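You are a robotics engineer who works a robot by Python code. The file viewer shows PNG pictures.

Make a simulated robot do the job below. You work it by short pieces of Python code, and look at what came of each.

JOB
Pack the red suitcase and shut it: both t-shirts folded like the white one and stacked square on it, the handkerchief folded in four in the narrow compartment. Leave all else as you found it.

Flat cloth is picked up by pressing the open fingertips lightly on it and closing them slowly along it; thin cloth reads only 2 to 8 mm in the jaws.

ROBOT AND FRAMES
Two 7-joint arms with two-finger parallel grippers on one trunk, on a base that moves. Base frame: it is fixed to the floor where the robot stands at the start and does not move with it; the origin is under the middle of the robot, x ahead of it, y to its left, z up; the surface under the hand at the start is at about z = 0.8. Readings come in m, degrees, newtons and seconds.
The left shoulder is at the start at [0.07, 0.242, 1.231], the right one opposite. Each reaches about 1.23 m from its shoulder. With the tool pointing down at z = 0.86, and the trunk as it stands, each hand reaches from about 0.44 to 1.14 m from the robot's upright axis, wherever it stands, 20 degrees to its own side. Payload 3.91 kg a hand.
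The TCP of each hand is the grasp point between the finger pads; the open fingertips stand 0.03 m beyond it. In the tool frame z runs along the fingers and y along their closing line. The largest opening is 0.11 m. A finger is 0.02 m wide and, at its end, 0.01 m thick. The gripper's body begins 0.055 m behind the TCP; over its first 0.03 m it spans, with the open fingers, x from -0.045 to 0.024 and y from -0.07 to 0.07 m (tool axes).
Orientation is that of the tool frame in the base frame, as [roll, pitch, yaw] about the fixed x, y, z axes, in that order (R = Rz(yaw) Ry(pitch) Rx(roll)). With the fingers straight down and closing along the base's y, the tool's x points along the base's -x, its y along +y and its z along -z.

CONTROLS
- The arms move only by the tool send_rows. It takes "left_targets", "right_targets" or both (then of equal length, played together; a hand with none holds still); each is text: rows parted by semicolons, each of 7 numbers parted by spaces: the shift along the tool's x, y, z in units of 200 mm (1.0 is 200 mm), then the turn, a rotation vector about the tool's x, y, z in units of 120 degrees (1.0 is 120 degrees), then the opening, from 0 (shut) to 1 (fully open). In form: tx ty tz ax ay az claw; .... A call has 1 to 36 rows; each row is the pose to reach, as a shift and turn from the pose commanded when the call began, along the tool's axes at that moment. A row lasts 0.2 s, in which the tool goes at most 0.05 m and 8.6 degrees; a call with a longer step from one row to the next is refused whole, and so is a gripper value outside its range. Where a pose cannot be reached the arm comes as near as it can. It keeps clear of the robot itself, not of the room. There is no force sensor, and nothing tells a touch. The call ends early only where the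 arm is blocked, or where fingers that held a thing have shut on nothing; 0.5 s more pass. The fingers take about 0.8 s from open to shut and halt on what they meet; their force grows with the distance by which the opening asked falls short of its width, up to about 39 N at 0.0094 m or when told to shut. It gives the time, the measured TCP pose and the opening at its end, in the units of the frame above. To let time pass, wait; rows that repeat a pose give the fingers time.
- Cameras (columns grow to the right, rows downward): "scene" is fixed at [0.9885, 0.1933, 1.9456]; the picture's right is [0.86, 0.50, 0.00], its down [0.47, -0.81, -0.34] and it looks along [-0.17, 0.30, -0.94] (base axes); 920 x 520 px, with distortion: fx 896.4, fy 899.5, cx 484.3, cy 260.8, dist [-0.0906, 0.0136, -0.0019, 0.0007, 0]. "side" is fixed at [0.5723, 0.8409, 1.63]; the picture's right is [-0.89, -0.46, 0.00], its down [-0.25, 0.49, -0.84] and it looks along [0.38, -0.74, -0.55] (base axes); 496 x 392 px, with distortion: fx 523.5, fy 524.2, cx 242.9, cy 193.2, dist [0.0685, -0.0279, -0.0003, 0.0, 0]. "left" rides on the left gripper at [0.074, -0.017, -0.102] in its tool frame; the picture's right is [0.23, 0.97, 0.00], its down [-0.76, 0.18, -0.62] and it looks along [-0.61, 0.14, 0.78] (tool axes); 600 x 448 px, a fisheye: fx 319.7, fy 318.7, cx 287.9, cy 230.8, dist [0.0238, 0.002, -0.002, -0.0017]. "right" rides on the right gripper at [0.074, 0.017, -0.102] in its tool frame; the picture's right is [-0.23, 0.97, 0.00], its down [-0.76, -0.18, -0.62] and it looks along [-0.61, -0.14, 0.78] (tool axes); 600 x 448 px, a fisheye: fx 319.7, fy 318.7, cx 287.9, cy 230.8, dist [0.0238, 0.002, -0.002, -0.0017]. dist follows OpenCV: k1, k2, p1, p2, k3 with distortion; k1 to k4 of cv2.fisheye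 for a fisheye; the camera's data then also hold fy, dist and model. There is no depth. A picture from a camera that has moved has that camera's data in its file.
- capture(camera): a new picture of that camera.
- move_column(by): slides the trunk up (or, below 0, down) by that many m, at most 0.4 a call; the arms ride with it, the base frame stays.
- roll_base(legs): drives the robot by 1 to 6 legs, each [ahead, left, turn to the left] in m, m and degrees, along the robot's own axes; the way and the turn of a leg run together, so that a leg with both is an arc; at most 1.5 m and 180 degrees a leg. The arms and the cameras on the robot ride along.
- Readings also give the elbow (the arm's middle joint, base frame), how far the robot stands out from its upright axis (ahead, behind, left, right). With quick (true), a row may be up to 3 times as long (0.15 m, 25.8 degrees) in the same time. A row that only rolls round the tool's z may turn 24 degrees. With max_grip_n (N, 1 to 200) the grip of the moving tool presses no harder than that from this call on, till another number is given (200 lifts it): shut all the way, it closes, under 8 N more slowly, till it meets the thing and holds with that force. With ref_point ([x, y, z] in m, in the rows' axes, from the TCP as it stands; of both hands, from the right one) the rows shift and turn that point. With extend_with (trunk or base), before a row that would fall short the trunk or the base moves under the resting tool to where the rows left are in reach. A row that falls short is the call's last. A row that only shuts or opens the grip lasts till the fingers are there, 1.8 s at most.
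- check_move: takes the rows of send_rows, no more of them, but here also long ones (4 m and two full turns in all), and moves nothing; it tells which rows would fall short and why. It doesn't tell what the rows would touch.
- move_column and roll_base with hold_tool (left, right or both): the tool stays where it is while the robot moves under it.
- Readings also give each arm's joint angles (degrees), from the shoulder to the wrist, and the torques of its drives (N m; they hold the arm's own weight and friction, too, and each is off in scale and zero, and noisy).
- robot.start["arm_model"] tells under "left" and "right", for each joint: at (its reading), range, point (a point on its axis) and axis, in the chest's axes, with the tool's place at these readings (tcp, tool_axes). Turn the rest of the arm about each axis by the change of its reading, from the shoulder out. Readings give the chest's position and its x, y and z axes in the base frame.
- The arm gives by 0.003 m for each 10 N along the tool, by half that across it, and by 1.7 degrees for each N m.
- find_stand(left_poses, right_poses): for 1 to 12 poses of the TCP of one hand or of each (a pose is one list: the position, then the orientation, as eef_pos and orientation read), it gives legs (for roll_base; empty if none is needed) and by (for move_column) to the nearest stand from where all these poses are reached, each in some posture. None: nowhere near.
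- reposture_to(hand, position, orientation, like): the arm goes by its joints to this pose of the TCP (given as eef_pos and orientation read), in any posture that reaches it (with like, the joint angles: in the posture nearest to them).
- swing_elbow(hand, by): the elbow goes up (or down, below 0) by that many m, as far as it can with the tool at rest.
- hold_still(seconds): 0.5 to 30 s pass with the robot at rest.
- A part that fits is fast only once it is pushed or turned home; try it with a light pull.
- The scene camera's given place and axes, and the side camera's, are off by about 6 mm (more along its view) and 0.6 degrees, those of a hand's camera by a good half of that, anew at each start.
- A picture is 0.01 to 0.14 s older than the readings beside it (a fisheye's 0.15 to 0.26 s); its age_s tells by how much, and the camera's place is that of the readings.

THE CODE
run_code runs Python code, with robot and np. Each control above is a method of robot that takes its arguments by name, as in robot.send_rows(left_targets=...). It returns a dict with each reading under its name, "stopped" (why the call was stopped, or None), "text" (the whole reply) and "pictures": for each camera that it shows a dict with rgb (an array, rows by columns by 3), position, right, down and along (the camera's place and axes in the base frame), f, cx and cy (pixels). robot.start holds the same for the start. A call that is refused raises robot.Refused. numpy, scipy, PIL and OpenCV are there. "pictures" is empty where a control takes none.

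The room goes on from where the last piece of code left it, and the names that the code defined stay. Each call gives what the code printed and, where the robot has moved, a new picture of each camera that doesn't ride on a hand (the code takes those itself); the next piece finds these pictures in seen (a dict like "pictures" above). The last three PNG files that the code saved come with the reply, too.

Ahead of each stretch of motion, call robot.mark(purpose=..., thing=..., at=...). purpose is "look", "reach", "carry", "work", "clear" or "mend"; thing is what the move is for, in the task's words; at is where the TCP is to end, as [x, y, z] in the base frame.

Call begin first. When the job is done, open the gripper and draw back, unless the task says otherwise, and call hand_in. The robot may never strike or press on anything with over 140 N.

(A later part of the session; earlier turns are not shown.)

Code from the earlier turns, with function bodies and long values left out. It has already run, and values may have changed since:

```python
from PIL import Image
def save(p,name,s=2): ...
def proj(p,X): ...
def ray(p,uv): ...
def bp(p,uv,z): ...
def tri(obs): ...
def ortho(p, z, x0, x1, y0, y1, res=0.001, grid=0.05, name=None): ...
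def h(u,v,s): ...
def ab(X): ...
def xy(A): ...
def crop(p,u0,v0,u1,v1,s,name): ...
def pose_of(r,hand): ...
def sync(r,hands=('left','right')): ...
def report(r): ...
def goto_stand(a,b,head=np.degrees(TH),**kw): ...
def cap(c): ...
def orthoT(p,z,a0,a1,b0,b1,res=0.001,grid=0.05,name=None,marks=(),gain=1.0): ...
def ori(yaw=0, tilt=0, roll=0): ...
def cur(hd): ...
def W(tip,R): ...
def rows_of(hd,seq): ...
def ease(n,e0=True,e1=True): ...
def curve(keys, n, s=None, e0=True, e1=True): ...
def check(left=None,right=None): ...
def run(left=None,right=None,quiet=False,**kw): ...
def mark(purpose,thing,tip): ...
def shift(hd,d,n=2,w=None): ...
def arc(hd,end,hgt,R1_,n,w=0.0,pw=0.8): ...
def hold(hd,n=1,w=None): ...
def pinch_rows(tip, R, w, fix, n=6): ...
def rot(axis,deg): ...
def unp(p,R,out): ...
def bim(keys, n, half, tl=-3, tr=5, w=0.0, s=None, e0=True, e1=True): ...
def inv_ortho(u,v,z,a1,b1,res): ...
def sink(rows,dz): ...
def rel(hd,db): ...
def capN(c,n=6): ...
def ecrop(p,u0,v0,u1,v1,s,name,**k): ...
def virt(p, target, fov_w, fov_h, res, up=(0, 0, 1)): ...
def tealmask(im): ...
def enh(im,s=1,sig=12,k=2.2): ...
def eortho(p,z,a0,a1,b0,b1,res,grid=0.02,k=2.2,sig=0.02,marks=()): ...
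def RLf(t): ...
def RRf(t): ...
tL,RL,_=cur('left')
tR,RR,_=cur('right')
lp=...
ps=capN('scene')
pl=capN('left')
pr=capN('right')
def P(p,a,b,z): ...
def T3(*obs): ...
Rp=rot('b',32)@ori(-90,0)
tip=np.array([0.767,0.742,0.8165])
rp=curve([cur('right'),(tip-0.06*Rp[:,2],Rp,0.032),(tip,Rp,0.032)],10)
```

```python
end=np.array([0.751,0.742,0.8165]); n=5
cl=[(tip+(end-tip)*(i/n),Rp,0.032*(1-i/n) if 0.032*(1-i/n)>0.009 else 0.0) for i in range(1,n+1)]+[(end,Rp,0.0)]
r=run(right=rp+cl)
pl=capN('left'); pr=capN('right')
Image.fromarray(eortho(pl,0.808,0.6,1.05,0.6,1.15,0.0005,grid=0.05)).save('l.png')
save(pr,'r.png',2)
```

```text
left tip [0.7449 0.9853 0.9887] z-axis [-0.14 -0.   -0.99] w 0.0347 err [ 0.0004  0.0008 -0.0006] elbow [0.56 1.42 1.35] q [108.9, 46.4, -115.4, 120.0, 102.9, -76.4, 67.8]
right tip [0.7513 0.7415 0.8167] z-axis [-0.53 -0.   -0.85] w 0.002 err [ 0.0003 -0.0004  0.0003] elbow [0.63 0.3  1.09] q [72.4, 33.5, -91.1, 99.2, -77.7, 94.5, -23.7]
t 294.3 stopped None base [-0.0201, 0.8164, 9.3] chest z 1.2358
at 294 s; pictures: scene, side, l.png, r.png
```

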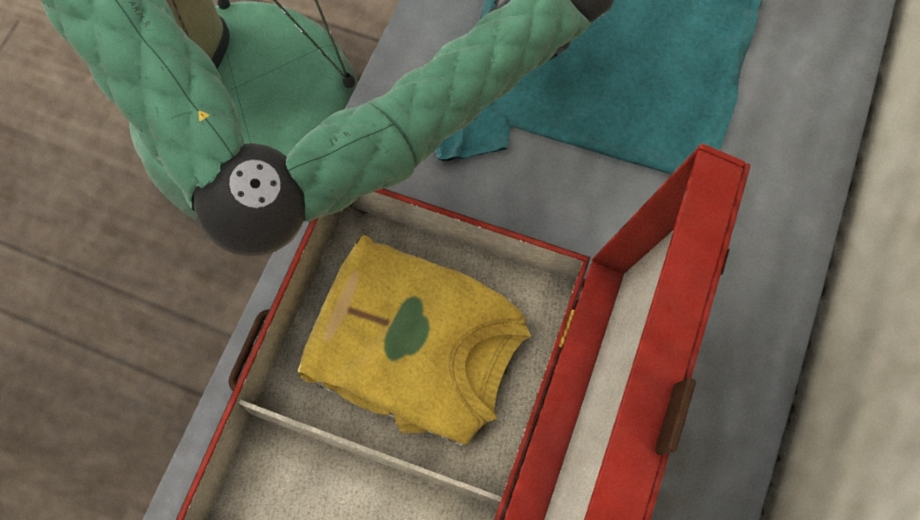

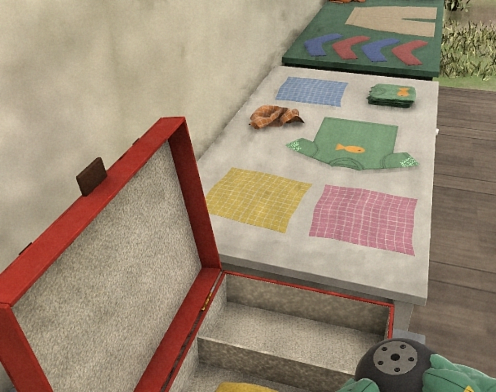

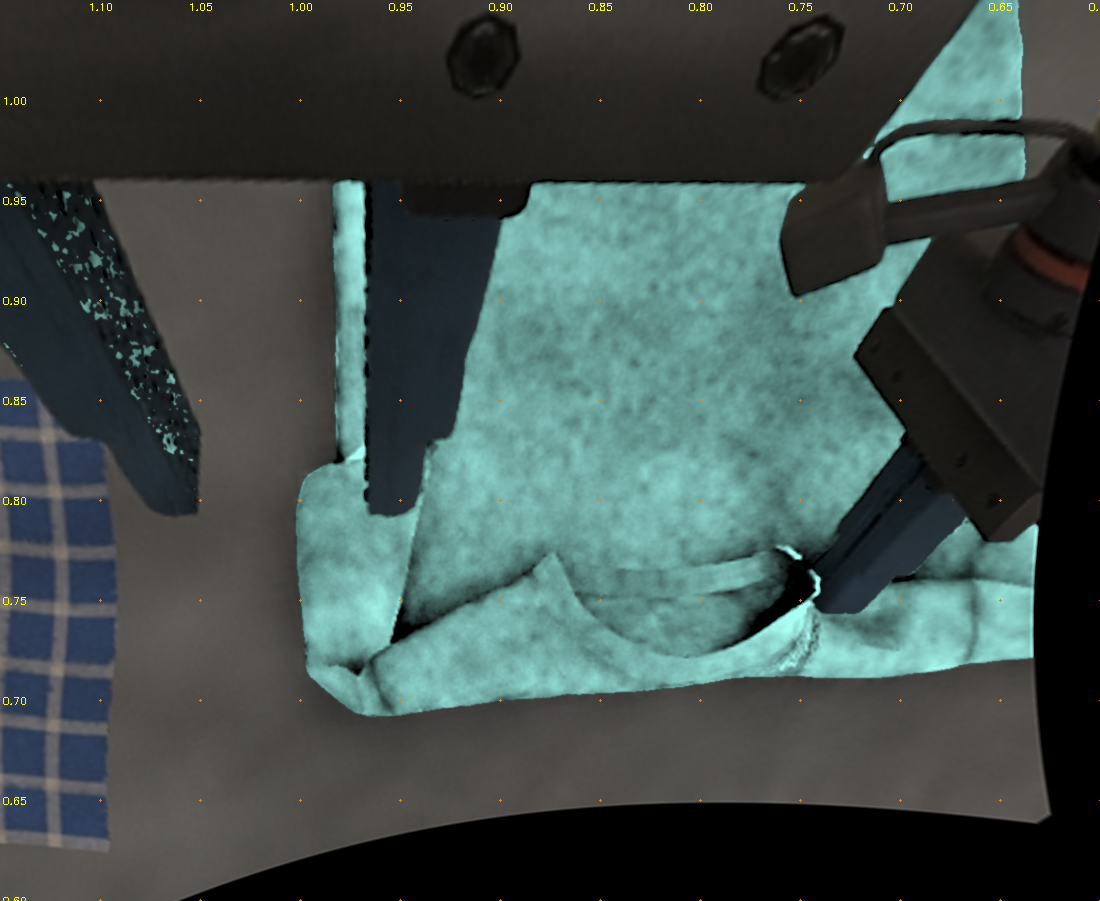

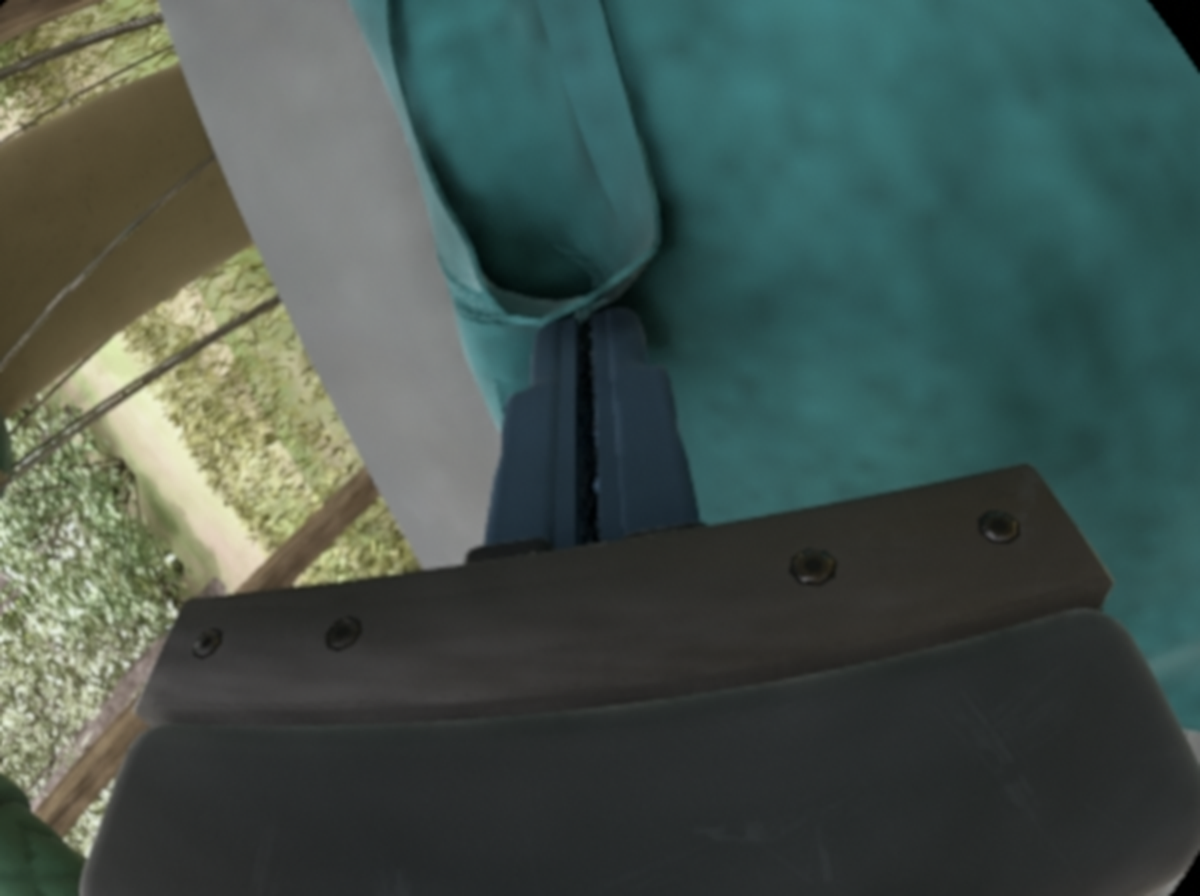

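```python
mark('work','teal t-shirt, turn the yoke out flat',(0.648,0.742,0.815))
rp=arc('right',(0.648,0.742,0.815),0.042,rot('b',-15)@ori(-90,0),13)
check(right=rp)
r=run(right=rp)
pl=capN('left'); pr=capN('right'); ps=capN('scene')
Image.fromarray(eortho(pl,0.808,0.6,1.05,0.6,1.15,0.0005,grid=0.05)).save('l.png')
Image.fromarray(eortho(ps,0.808,0.6,0.95,0.48,0.9,0.0005,grid=0.05)).save('s.png')
```

```text
right step [np.float64(0.016699625193967862), np.float64(4.5138825671370055)]
every row is in reach
left tip [0.7448 0.9849 0.9888] z-axis [-0.14  0.   -0.99] w 0.0347 err [ 0.0004  0.0004 -0.0005] elbow [0.56 1.42 1.35] q [108.9, 46.4, -115.4, 119.9, 103.0, -76.5, 67.7]
right tip [0.6478 0.7418 0.8155] z-axis [ 0.26  0.   -0.97] w 0.002 err [-0.0001 -0.0002  0.0005] elbow [0.6  0.24 1.1 ] q [72.5, 40.5, -99.9, 133.6, -129.8, 85.9, 7.1]
t 297.3 stopped None base [-0.0201, 0.8164, 9.3] chest z 1.2342
at 298 s; pictures: scene, side, l.png, s.png
```

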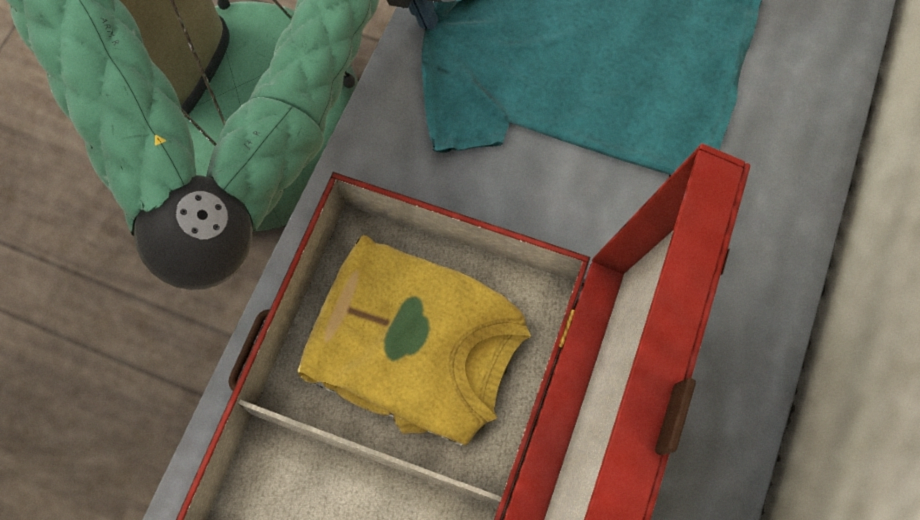

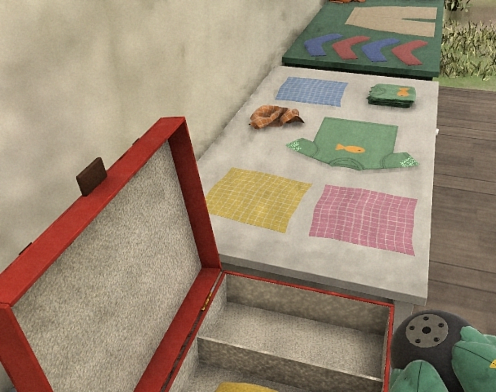

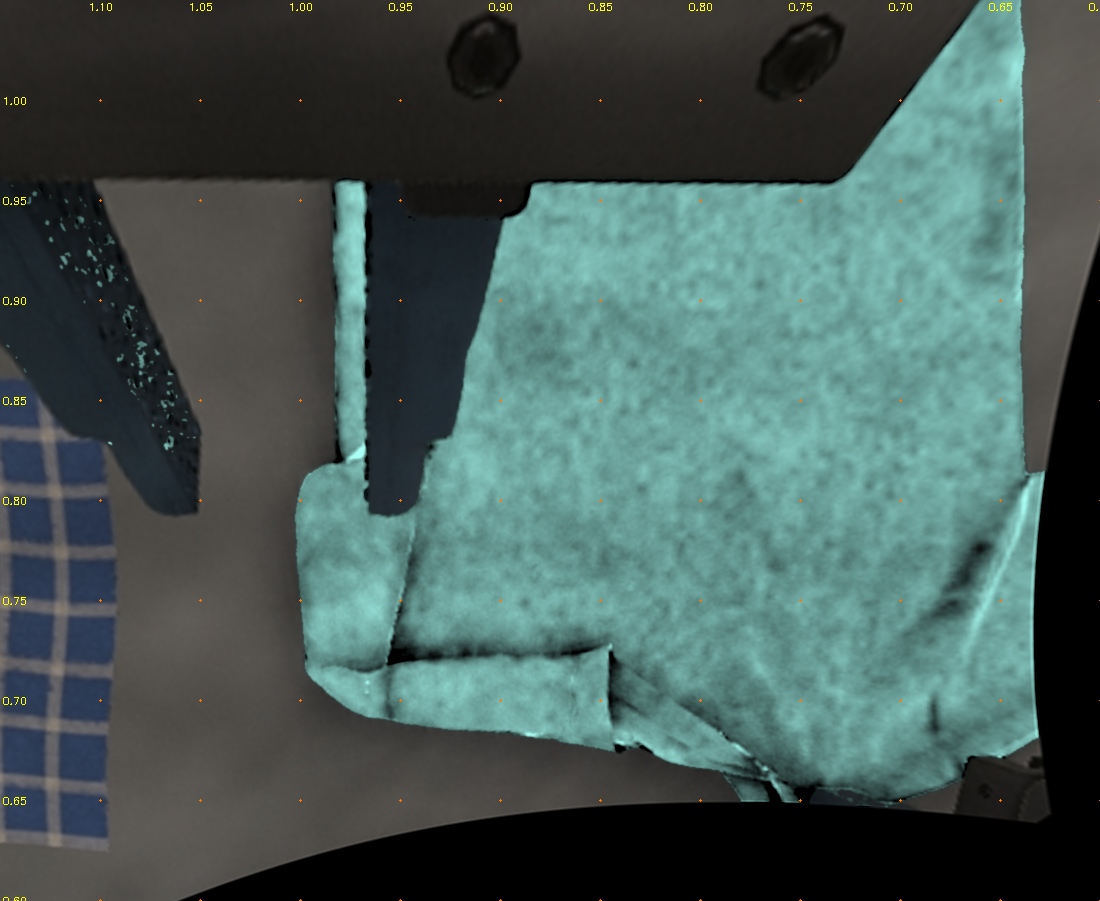

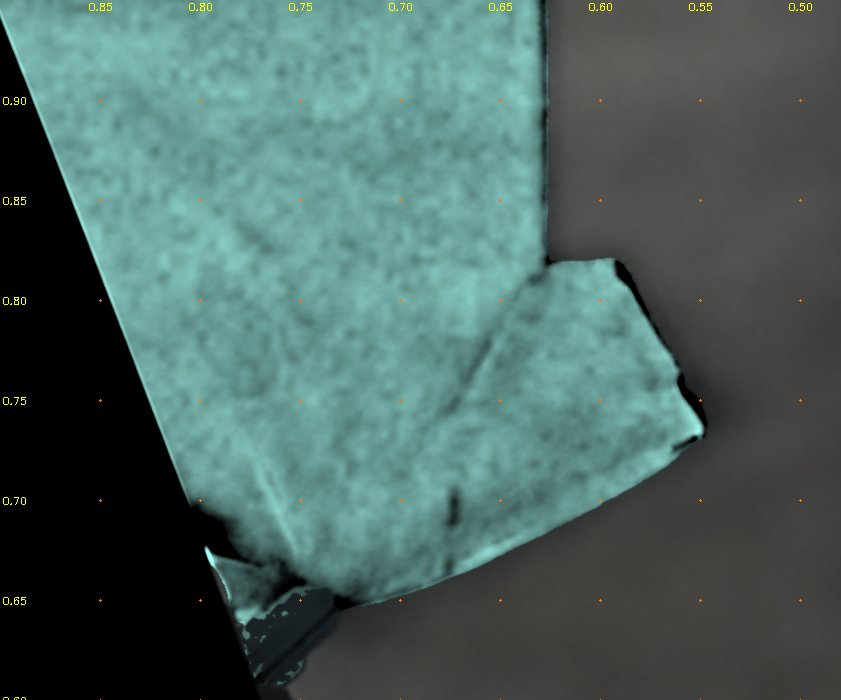

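```python
import linecache
ks=[k for k in linecache.cache if not k.startswith('/usr') and not k.endswith('.py')]
print(len(ks), ks[:5], ks[-5:], curve.__code__.co_filename)
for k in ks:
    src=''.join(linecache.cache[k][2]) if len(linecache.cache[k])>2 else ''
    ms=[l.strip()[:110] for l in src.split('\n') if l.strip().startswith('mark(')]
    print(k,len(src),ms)
```

```text
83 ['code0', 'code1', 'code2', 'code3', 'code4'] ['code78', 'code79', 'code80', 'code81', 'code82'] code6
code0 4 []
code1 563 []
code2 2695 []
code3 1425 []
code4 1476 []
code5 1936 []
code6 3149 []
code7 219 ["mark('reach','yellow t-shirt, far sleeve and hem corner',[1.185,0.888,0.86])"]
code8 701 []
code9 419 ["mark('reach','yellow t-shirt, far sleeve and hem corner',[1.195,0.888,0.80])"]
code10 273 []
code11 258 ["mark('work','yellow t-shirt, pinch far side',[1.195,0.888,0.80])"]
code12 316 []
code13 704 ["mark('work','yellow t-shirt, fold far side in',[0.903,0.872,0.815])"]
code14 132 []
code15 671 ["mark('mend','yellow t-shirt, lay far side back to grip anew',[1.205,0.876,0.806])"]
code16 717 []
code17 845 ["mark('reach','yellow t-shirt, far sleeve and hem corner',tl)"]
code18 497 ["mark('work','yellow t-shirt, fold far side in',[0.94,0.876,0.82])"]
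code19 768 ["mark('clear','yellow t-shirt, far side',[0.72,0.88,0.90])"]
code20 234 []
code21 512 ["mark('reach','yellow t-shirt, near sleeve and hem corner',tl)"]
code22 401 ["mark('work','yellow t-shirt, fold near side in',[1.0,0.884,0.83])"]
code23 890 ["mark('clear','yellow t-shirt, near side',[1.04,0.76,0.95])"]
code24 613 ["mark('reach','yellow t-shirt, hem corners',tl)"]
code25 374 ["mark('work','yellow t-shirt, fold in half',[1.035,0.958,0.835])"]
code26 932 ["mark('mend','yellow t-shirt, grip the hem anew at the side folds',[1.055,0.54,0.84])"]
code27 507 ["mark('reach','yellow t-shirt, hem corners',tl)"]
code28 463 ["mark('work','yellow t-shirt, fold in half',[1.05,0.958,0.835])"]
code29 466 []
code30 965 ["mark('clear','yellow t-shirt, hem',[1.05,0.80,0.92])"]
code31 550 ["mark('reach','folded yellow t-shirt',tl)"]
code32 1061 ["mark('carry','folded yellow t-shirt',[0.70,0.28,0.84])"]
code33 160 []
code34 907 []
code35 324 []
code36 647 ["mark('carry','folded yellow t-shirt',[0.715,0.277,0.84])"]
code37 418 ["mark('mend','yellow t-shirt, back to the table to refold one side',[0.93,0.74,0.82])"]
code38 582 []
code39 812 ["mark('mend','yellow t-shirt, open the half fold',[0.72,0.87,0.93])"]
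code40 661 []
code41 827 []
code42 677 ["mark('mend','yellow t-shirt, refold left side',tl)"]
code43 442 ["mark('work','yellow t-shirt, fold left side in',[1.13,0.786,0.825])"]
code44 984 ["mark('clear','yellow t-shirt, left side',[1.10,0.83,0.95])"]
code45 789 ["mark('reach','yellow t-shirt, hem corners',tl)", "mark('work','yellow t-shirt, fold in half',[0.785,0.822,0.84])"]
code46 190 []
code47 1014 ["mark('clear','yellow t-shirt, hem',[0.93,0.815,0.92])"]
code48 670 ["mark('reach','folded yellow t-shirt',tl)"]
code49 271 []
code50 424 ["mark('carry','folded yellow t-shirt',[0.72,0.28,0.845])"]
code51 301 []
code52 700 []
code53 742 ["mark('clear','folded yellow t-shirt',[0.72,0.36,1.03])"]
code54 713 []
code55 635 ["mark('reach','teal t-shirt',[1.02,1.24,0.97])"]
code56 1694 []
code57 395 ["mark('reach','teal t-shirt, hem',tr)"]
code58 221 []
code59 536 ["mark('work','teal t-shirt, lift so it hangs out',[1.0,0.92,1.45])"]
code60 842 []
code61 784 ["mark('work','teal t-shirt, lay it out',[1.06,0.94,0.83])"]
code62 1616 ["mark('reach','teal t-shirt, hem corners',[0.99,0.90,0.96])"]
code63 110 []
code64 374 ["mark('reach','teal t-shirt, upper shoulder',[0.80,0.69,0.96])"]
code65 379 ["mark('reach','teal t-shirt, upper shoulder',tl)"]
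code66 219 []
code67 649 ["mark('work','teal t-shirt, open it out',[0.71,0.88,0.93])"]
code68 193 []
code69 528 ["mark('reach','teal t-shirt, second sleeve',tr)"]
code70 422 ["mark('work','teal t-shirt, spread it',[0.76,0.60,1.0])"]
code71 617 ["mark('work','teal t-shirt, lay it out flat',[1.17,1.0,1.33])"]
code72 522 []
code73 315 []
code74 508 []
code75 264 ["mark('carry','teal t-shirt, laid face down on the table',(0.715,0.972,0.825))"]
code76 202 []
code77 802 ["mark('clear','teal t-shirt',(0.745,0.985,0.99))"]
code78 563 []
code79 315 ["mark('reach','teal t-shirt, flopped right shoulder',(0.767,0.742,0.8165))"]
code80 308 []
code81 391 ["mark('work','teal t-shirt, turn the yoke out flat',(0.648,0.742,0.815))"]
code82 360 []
at 298 s; pictures: none, as the robot has not moved
```

```python
tR,RR,_=cur('right')
mark('reach','teal t-shirt, flopped left shoulder',(0.755,0.885,0.88))
rp=curve([cur('right'),(tR+[-0.001,0,-0.004],RR,0.0),(tR+[-0.004,0,-0.003],RR,0.024),(tR+[-0.016,-0.003,0.03],rot('b',4)@RR,0.03),((0.68,0.66,0.90),ori(-55,0),0.03),((0.735,0.565,0.90),ori(0,0),0.032)],19,s=[0,0.06,0.2,0.33,0.62,1],e0=False)
Rp=rot('b',30)@ori(-90,0)
lp=curve([cur('left'),((0.76,0.96,0.975),ori(-35,4),0.032),((0.755,0.885,0.88),Rp,0.032)],19,s=[0,0.45,1])
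c=check(lp,rp)
if 'every row' in c['text']:
    r=run(lp,rp)
    pl0=pl
    pl=capN('left'); pr=capN('right'); ps=capN('scene')
    Image.fromarray(eortho(pl,0.808,0.6,0.85,0.7,1.05,0.0004,grid=0.025)).save('l.png')
    Image.fromarray(eortho(pr,0.808,0.6,0.95,0.48,0.9,0.0005,grid=0.05)).save('r.png')
    save(pl,'l2.png',2)
```

```text
left step [np.float64(0.014833170981178605), np.float64(7.324762113499061)]
right step [np.float64(0.02793797563908163), np.float64(8.01470956814974)]
every row is in reach
left tip [0.7554 0.885  0.88  ] z-axis [-0.5   0.   -0.87] w 0.032 err [0.0003 0.0001 0.    ] elbow [0.65 1.32 1.23] q [90.7, 33.1, -108.1, 102.5, 114.2, -84.3, -25.9]
right tip [0.7354 0.5638 0.9003] z-axis [-0.  0. -1.] w 0.0328 err [ 0.0007 -0.0012  0.0003] elbow [0.5  0.13 1.21] q [85.9, 58.4, -98.5, 124.3, -98.9, 81.1, -113.2]
t 302.4 stopped None base [-0.0201, 0.8164, 9.3] chest z 1.2351
at 302 s; pictures: scene, side, l.png, r.png, l2.png
```

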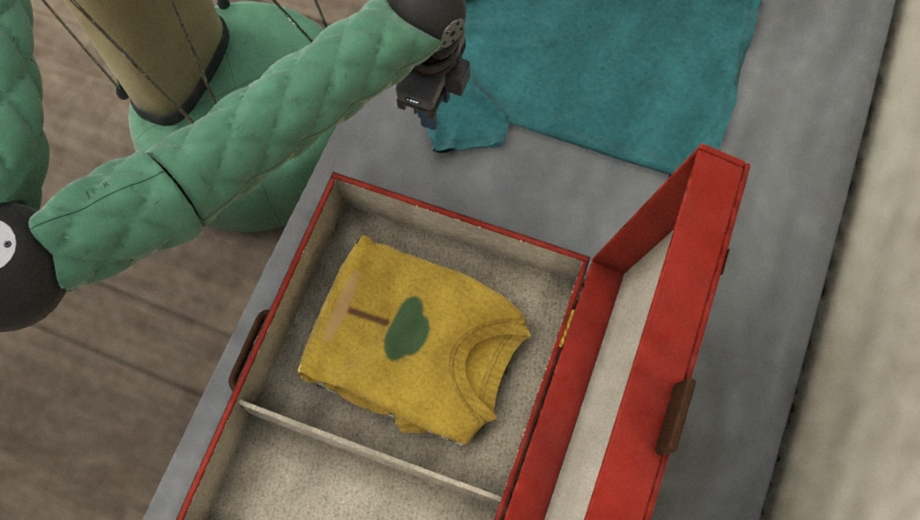

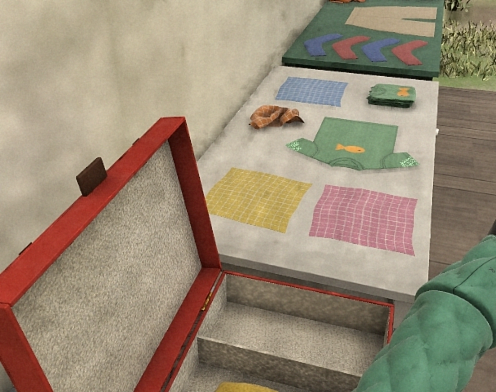

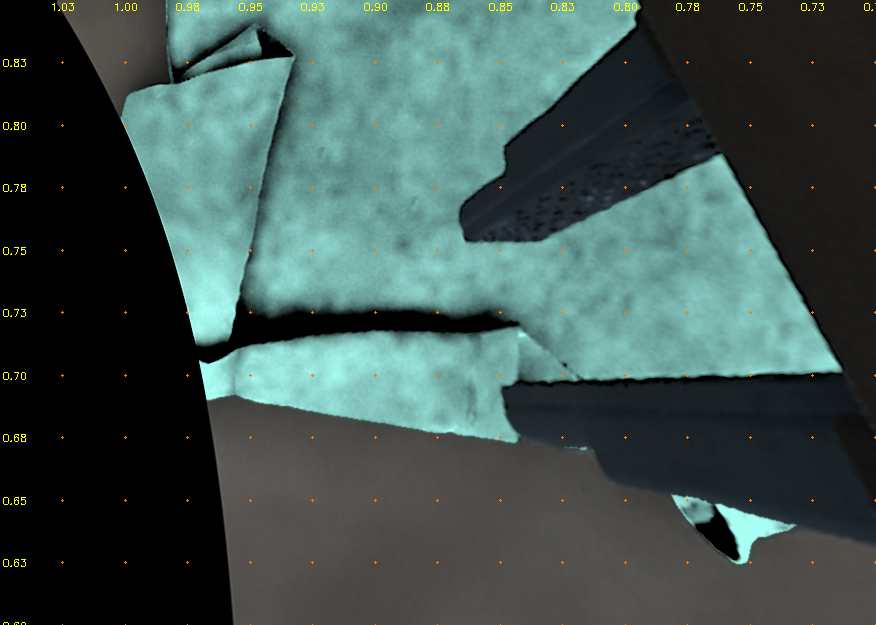

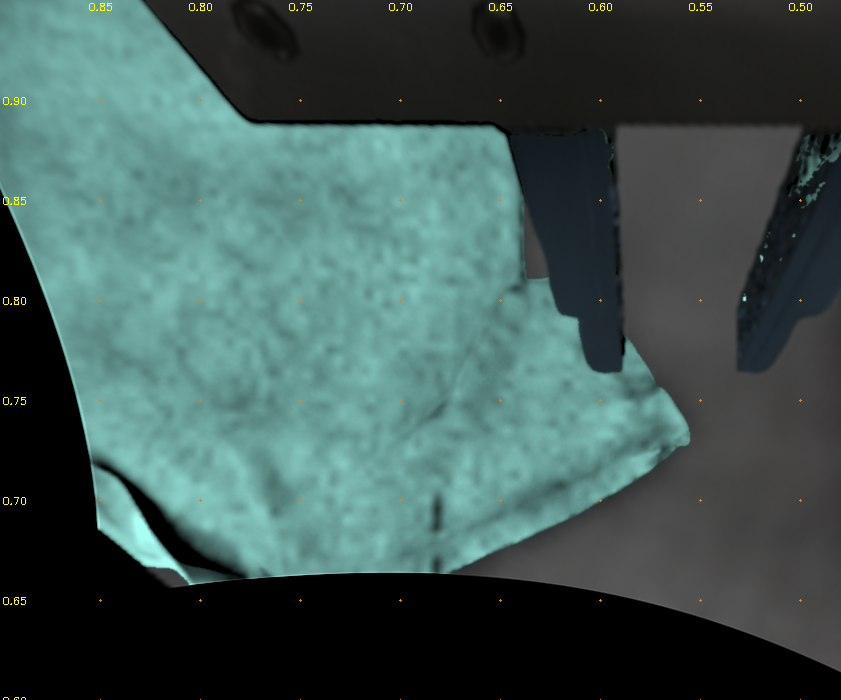

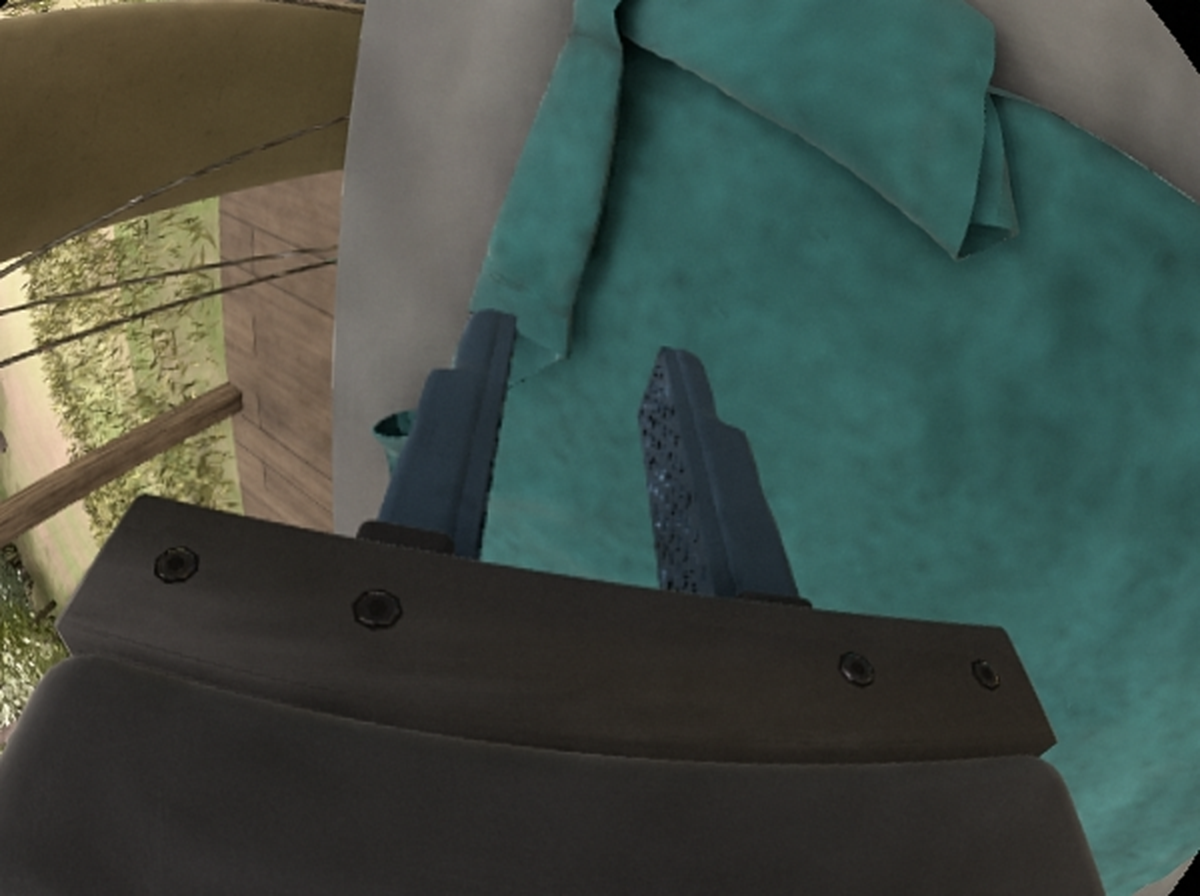

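```python
Rp=rot('b',32)@ori(-90,0)
tip=np.array([0.719,0.879,0.816]); end=np.array([0.704,0.879,0.816]); n=5
mark('reach','teal t-shirt, flopped left shoulder',tip)
lp=curve([cur('left'),(tip,Rp,0.032)],5)
cl=[(tip+(end-tip)*(i/n),Rp,0.032*(1-i/n) if 0.032*(1-i/n)>0.009 else 0.0) for i in range(1,n+1)]+[(end,Rp,0.0)]
r=run(left=lp+cl)
if r['left_gripper_width']>0.0014:
    mark('work','teal t-shirt, turn the left shoulder out flat',(0.64,0.897,0.814))
    lp=arc('left',(0.638,0.897,0.814),0.03,rot('b',-12)@ori(-90,0),11)
    c=check(left=lp)
    if 'every row' in c['text']: r=run(left=lp)
pl=capN('left'); pr=capN('right'); ps=capN('scene')
Image.fromarray(eortho(pr,0.808,0.6,0.95,0.48,0.9,0.0005,grid=0.05)).save('r.png')
save(pl,'l2.png',2)
```

```text
left tip [0.7043 0.8792 0.8161] z-axis [-0.53 -0.   -0.85] w 0.002 err [0.0003 0.0003 0.0001] elbow [0.65 1.32 1.2 ] q [87.1, 32.9, -111.2, 105.5, 112.1, -79.6, -24.0]
right tip [0.7356 0.5645 0.8999] z-axis [-0.  0. -1.] w 0.0328 err [ 0.0008 -0.0005 -0.0001] elbow [0.5  0.13 1.21] q [86.7, 58.4, -99.2, 124.3, -98.6, 80.9, -113.2]
t 305.0 stopped None base [-0.0201, 0.8164, 9.3] chest z 1.2323
left step [np.float64(0.013753247923937175), np.float64(4.991735537190086)]
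every row is in reach
left tip [0.6387 0.8971 0.8136] z-axis [ 0.2   0.   -0.98] w 0.002 err [ 0.0008  0.0002 -0.0003] elbow [0.63 1.36 1.23] q [91.0, 37.6, -119.7, 134.0, 56.6, -71.6, 14.5]
right tip [0.7356 0.5647 0.9001] z-axis [-0.  0. -1.] w 0.0328 err [ 0.0007 -0.0003  0.0001] elbow [0.5  0.13 1.21] q [86.5, 58.3, -99.3, 124.1, -98.8, 80.7, -113.3]
t 307.7 stopped None base [-0.0201, 0.8164, 9.3] chest z 1.2358
at 308 s; pictures: scene, side, r.png, l2.png
```

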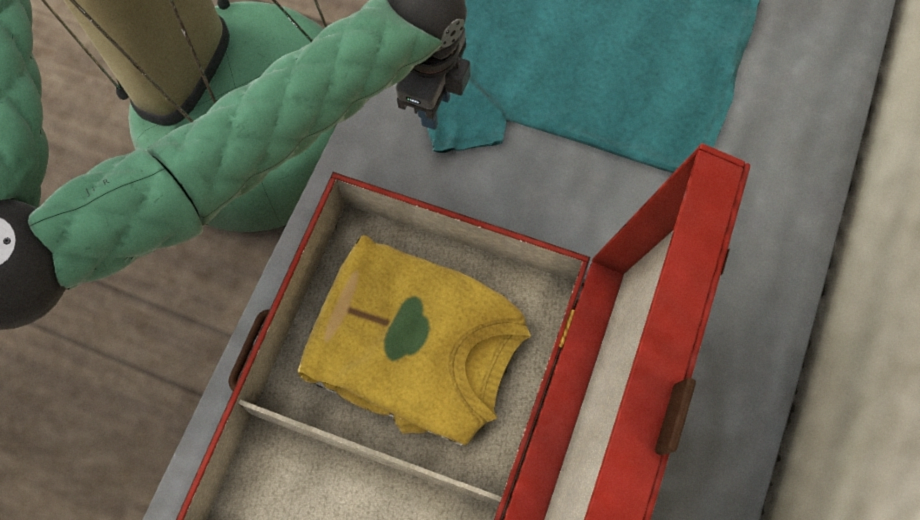

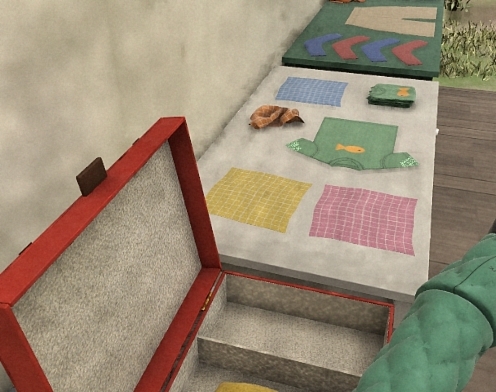

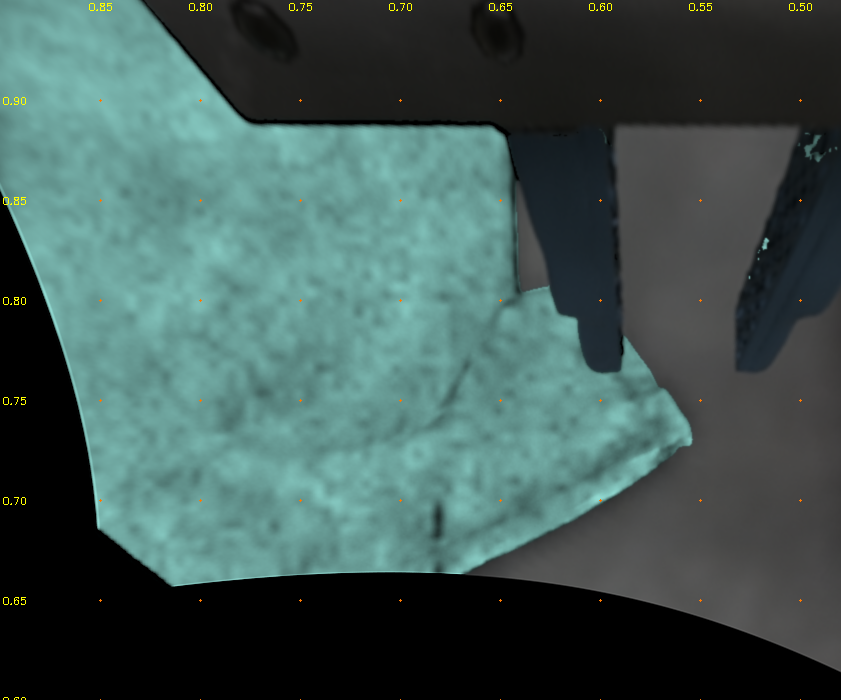

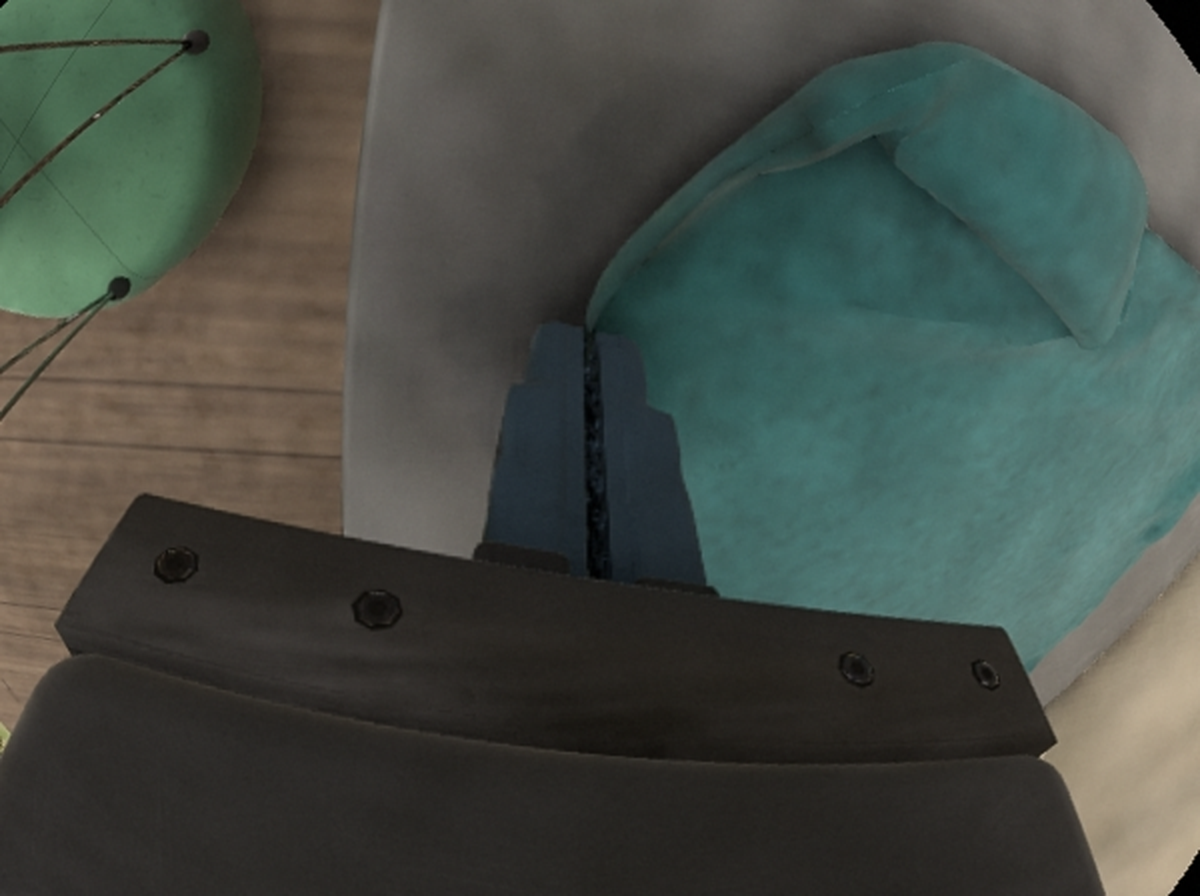

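```python
tL,RL,_=cur('left')
mark('reach','teal t-shirt, right hem corner',(1.09,0.68,0.96))
lp=curve([cur('left'),(tL+[-0.001,0,-0.004],RL,0.0),(tL+[-0.005,0,-0.003],RL,0.024),(tL+[-0.018,0,0.03],rot('b',4)@RL,0.03),((0.74,0.87,0.96),ori(-115,0),0.03),((0.95,0.78,1.0),ori(-155,0),0.03),((1.085,0.69,0.965),ori(-180,0),0.032)],25,s=[0,0.05,0.15,0.25,0.48,0.76,1],e0=False)
c=check(lp)
if 'every row' in c['text']:
    r=run(lp)
    pl=capN('left'); pr=capN('right'); ps=capN('scene')
    Image.fromarray(eortho(pl,0.805,0.58,1.18,0.5,1.12,0.0006,grid=0.05)).save('l.png')
    Image.fromarray(eortho(ps,0.805,0.58,1.18,0.5,1.12,0.0006,grid=0.05)).save('s.png')
```

```text
left step [np.float64(0.04336838351920159), np.float64(6.4027669611583296)]
every row is in reach
left tip [1.0858 0.6904 0.9656] z-axis [ 0. -0. -1.] w 0.0328 err [0.0007 0.0005 0.0006] elbow [0.72 1.05 1.26] q [93.3, 3.3, -102.4, 54.1, 99.5, -81.5, -130.1]
right tip [0.7355 0.5645 0.9   ] z-axis [-0.  0. -1.] w 0.0328 err [ 0.0007 -0.0005  0.    ] elbow [0.5  0.13 1.21] q [86.5, 58.2, -99.0, 124.5, -98.9, 81.1, -112.8]
t 314.1 stopped None base [-0.0201, 0.8164, 9.3] chest z 1.2346
at 314 s; pictures: scene, side, l.png, s.png
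```

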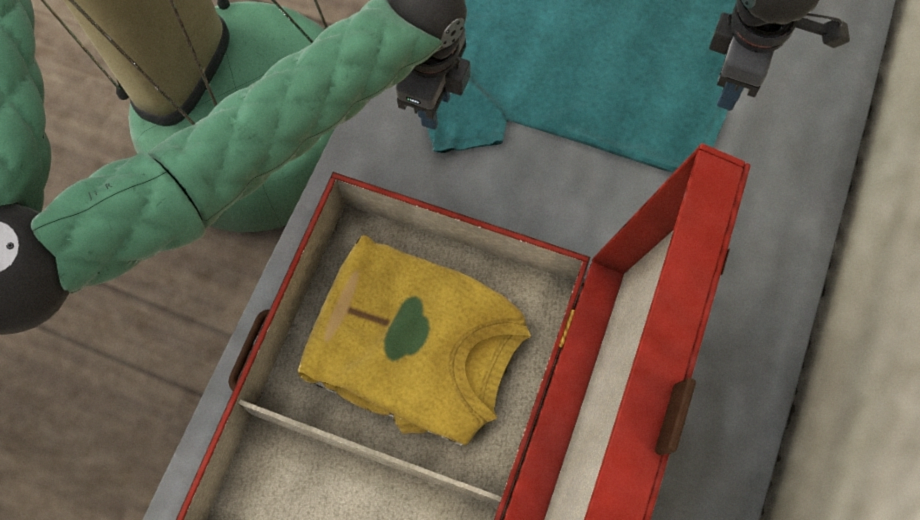

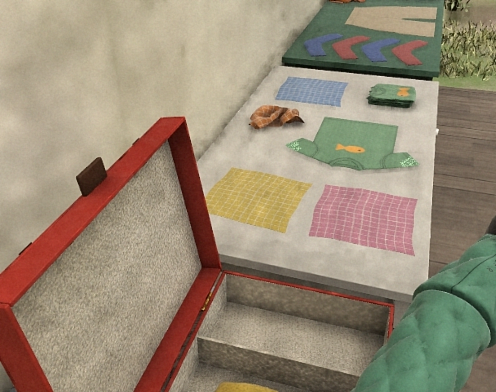

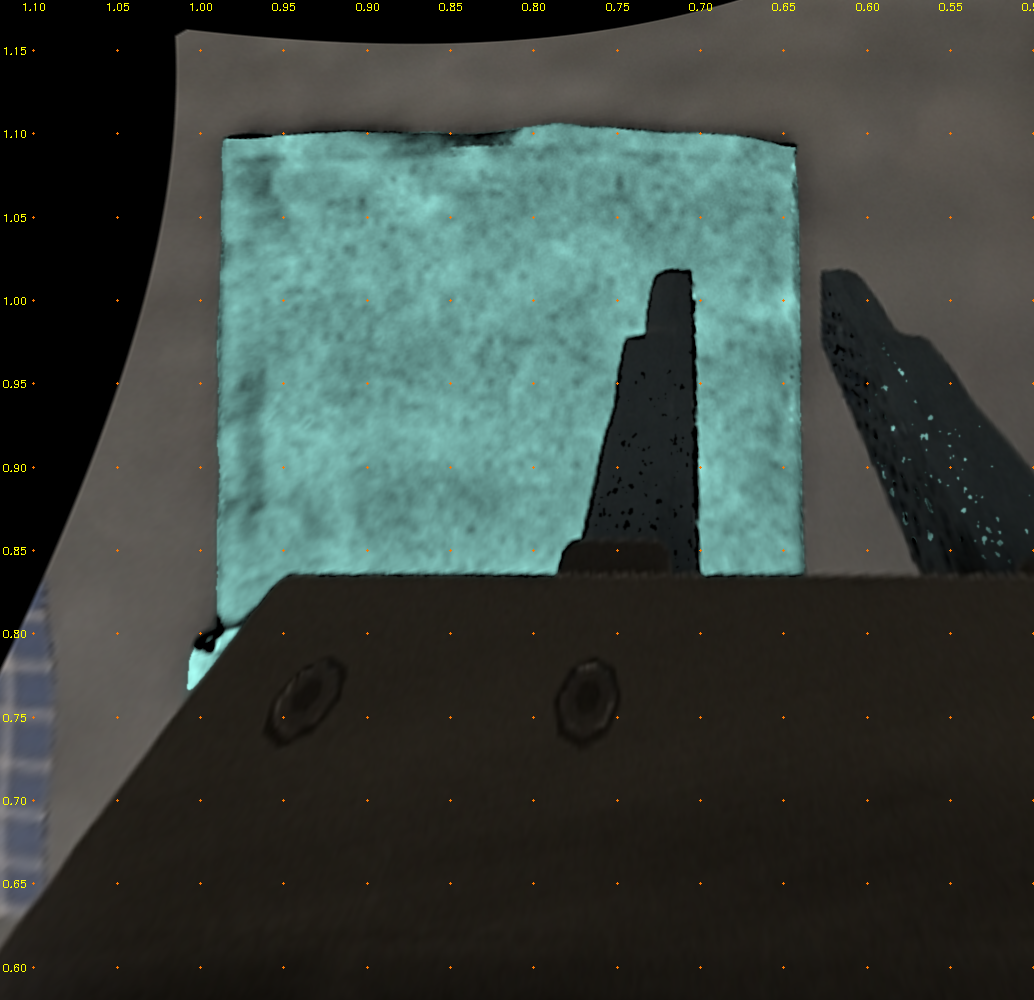

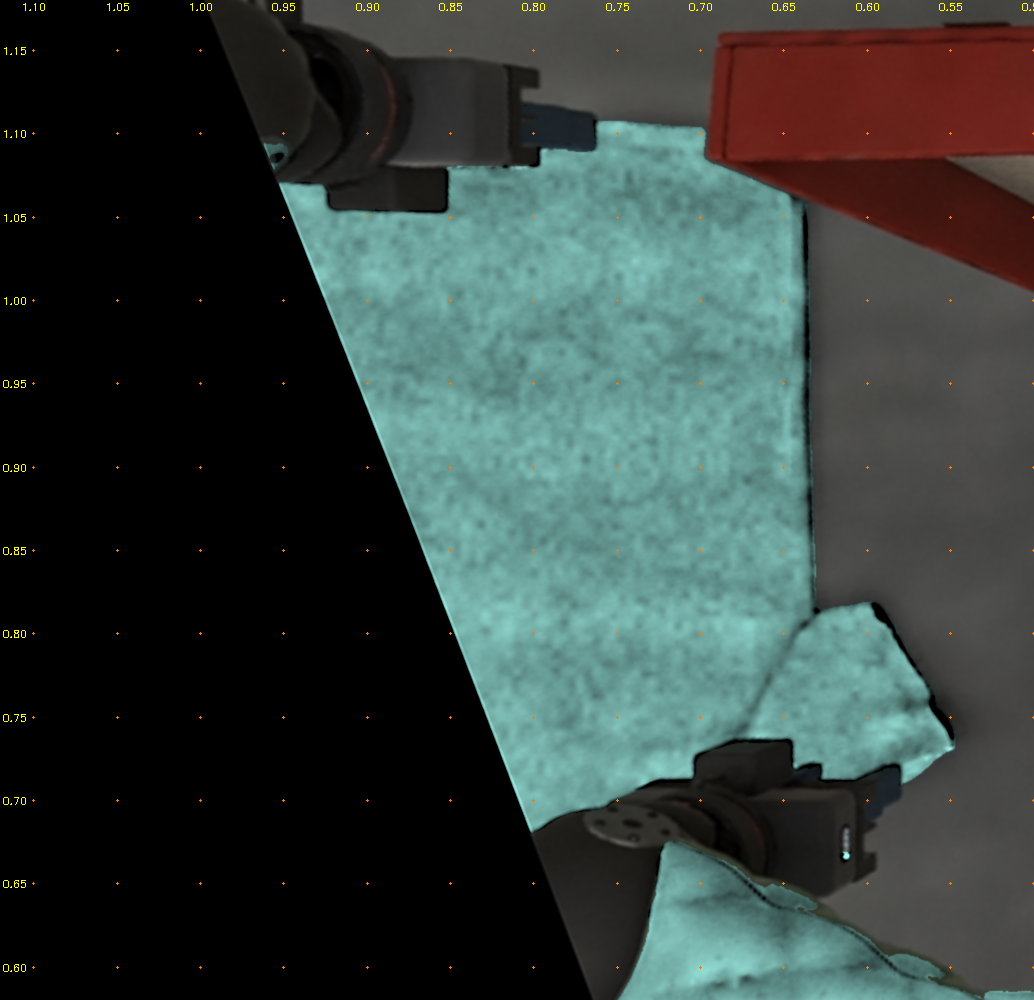

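```python
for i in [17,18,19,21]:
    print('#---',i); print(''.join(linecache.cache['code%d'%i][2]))
Image.fromarray(eortho(pr,0.804,0.65,0.85,0.52,0.70,0.0002,grid=0.01)).save('r.png')
```

```text
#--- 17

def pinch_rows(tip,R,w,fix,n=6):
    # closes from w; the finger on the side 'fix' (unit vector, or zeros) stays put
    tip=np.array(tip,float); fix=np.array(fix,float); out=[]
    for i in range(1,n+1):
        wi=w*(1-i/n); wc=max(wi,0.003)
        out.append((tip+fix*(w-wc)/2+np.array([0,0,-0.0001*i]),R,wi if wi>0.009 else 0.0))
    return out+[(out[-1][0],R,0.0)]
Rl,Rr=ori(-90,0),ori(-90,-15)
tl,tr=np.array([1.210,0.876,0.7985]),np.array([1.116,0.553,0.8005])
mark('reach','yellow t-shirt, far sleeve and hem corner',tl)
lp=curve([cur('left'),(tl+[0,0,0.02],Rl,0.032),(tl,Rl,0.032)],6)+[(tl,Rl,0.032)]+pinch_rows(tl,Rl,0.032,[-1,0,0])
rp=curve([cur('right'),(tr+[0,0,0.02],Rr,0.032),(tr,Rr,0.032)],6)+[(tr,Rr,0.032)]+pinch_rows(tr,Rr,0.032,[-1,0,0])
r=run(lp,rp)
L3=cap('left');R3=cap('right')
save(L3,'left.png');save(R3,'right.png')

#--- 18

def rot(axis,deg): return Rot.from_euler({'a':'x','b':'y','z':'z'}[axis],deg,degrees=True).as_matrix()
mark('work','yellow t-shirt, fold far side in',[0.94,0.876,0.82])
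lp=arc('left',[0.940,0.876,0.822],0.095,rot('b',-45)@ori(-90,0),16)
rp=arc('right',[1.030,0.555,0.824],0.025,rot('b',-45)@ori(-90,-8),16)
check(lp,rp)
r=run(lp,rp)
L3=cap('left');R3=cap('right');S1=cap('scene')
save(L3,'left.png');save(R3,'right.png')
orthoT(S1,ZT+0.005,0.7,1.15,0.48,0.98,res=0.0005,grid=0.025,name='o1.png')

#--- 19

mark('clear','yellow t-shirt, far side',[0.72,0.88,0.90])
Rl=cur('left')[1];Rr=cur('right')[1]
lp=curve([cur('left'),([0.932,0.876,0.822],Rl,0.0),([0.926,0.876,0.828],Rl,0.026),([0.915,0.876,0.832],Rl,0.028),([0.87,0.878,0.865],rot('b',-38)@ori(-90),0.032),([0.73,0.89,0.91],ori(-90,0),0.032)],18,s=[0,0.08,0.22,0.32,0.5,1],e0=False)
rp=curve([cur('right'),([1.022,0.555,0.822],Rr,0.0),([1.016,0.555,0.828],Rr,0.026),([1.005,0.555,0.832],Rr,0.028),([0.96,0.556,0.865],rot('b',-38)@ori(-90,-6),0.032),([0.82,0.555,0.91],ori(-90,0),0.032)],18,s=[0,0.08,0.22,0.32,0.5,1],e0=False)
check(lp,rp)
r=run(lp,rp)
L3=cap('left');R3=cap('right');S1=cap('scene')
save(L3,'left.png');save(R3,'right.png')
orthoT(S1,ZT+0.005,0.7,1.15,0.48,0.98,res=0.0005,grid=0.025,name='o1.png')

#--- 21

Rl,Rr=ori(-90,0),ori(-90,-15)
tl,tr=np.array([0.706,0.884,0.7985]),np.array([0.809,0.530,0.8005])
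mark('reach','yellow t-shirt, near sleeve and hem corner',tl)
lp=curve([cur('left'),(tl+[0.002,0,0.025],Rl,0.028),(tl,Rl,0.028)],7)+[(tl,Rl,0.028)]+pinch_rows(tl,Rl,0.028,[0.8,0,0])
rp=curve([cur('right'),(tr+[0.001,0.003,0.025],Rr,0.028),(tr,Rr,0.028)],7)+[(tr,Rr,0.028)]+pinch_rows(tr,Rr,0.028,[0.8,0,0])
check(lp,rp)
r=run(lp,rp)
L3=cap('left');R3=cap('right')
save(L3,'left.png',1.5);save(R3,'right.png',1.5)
at 314 s; pictures: r.png
```

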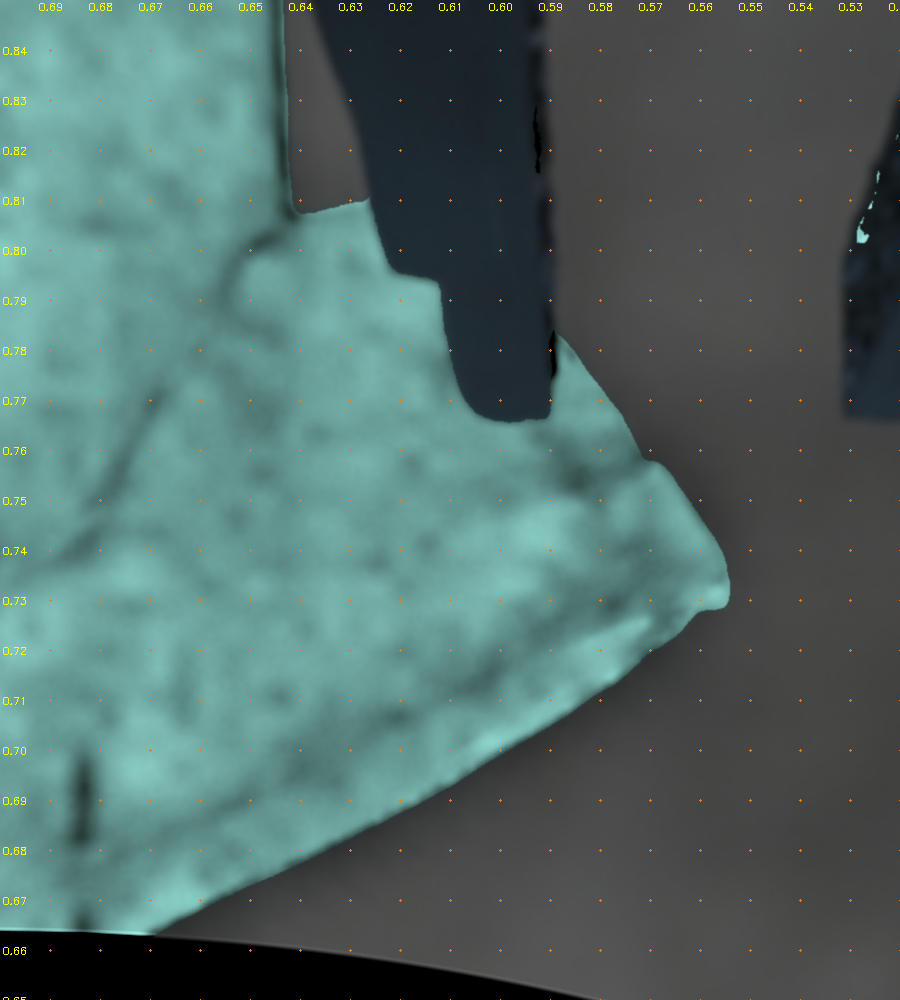

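```python
Rl,Rr=rot('a',3)@ori(-180,0),rot('a',3)@ori(0,0)
tl,tr=np.array([1.076,0.6555,0.7992]),np.array([0.730,0.569,0.7992])
mark('reach','teal t-shirt, right sleeve and hem corner',tl)
wl,wr=0.03,0.032
lp=curve([cur('left'),(tl+[0.001,0.001,0.03],Rl,wl),(tl,Rl,wl)],9)+[(tl,Rl,wl)]+pinch_rows(tl,Rl,wl,[0,0.8,0],6)
rp=curve([cur('right'),(tr+[0,-0.001,0.03],Rr,wr),(tr,Rr,wr)],9)+[(tr,Rr,wr)]+pinch_rows(tr,Rr,wr,[0,0.8,0],6)
c=check(lp,rp)
if 'every row' in c['text']:
    r=run(lp,rp)
    pl=capN('left',3); pr=capN('right',3)
    save(pl,'l.png',1.5); save(pr,'r.png',1.5)
```

```text
left step [np.float64(0.02358299050894798), np.float64(0.5049715601818687)]
right step [np.float64(0.01399460204834243), np.float64(0.5915962025395026)]
every row is in reach
left tip [1.0766 0.665  0.8014] z-axis [-0.    0.06 -1.  ] w 0.0035 err [ 0.0009 -0.0013  0.0028] elbow [0.72 0.99 1.16] q [83.4, -3.3, -106.5, 44.4, 94.6, -75.9, -131.7]
right tip [0.7307 0.5794 0.8022] z-axis [ 0.01  0.05 -1.  ] w 0.0035 err [ 0.0008 -0.0011  0.0036] elbow [0.51 0.14 1.16] q [78.9, 56.1, -101.9, 121.3, -106.5, 72.6, -112.1]
t 317.7 stopped None base [-0.0201, 0.8164, 9.3] chest z 1.2358
at 318 s; pictures: scene, side, l.png, r.png
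```

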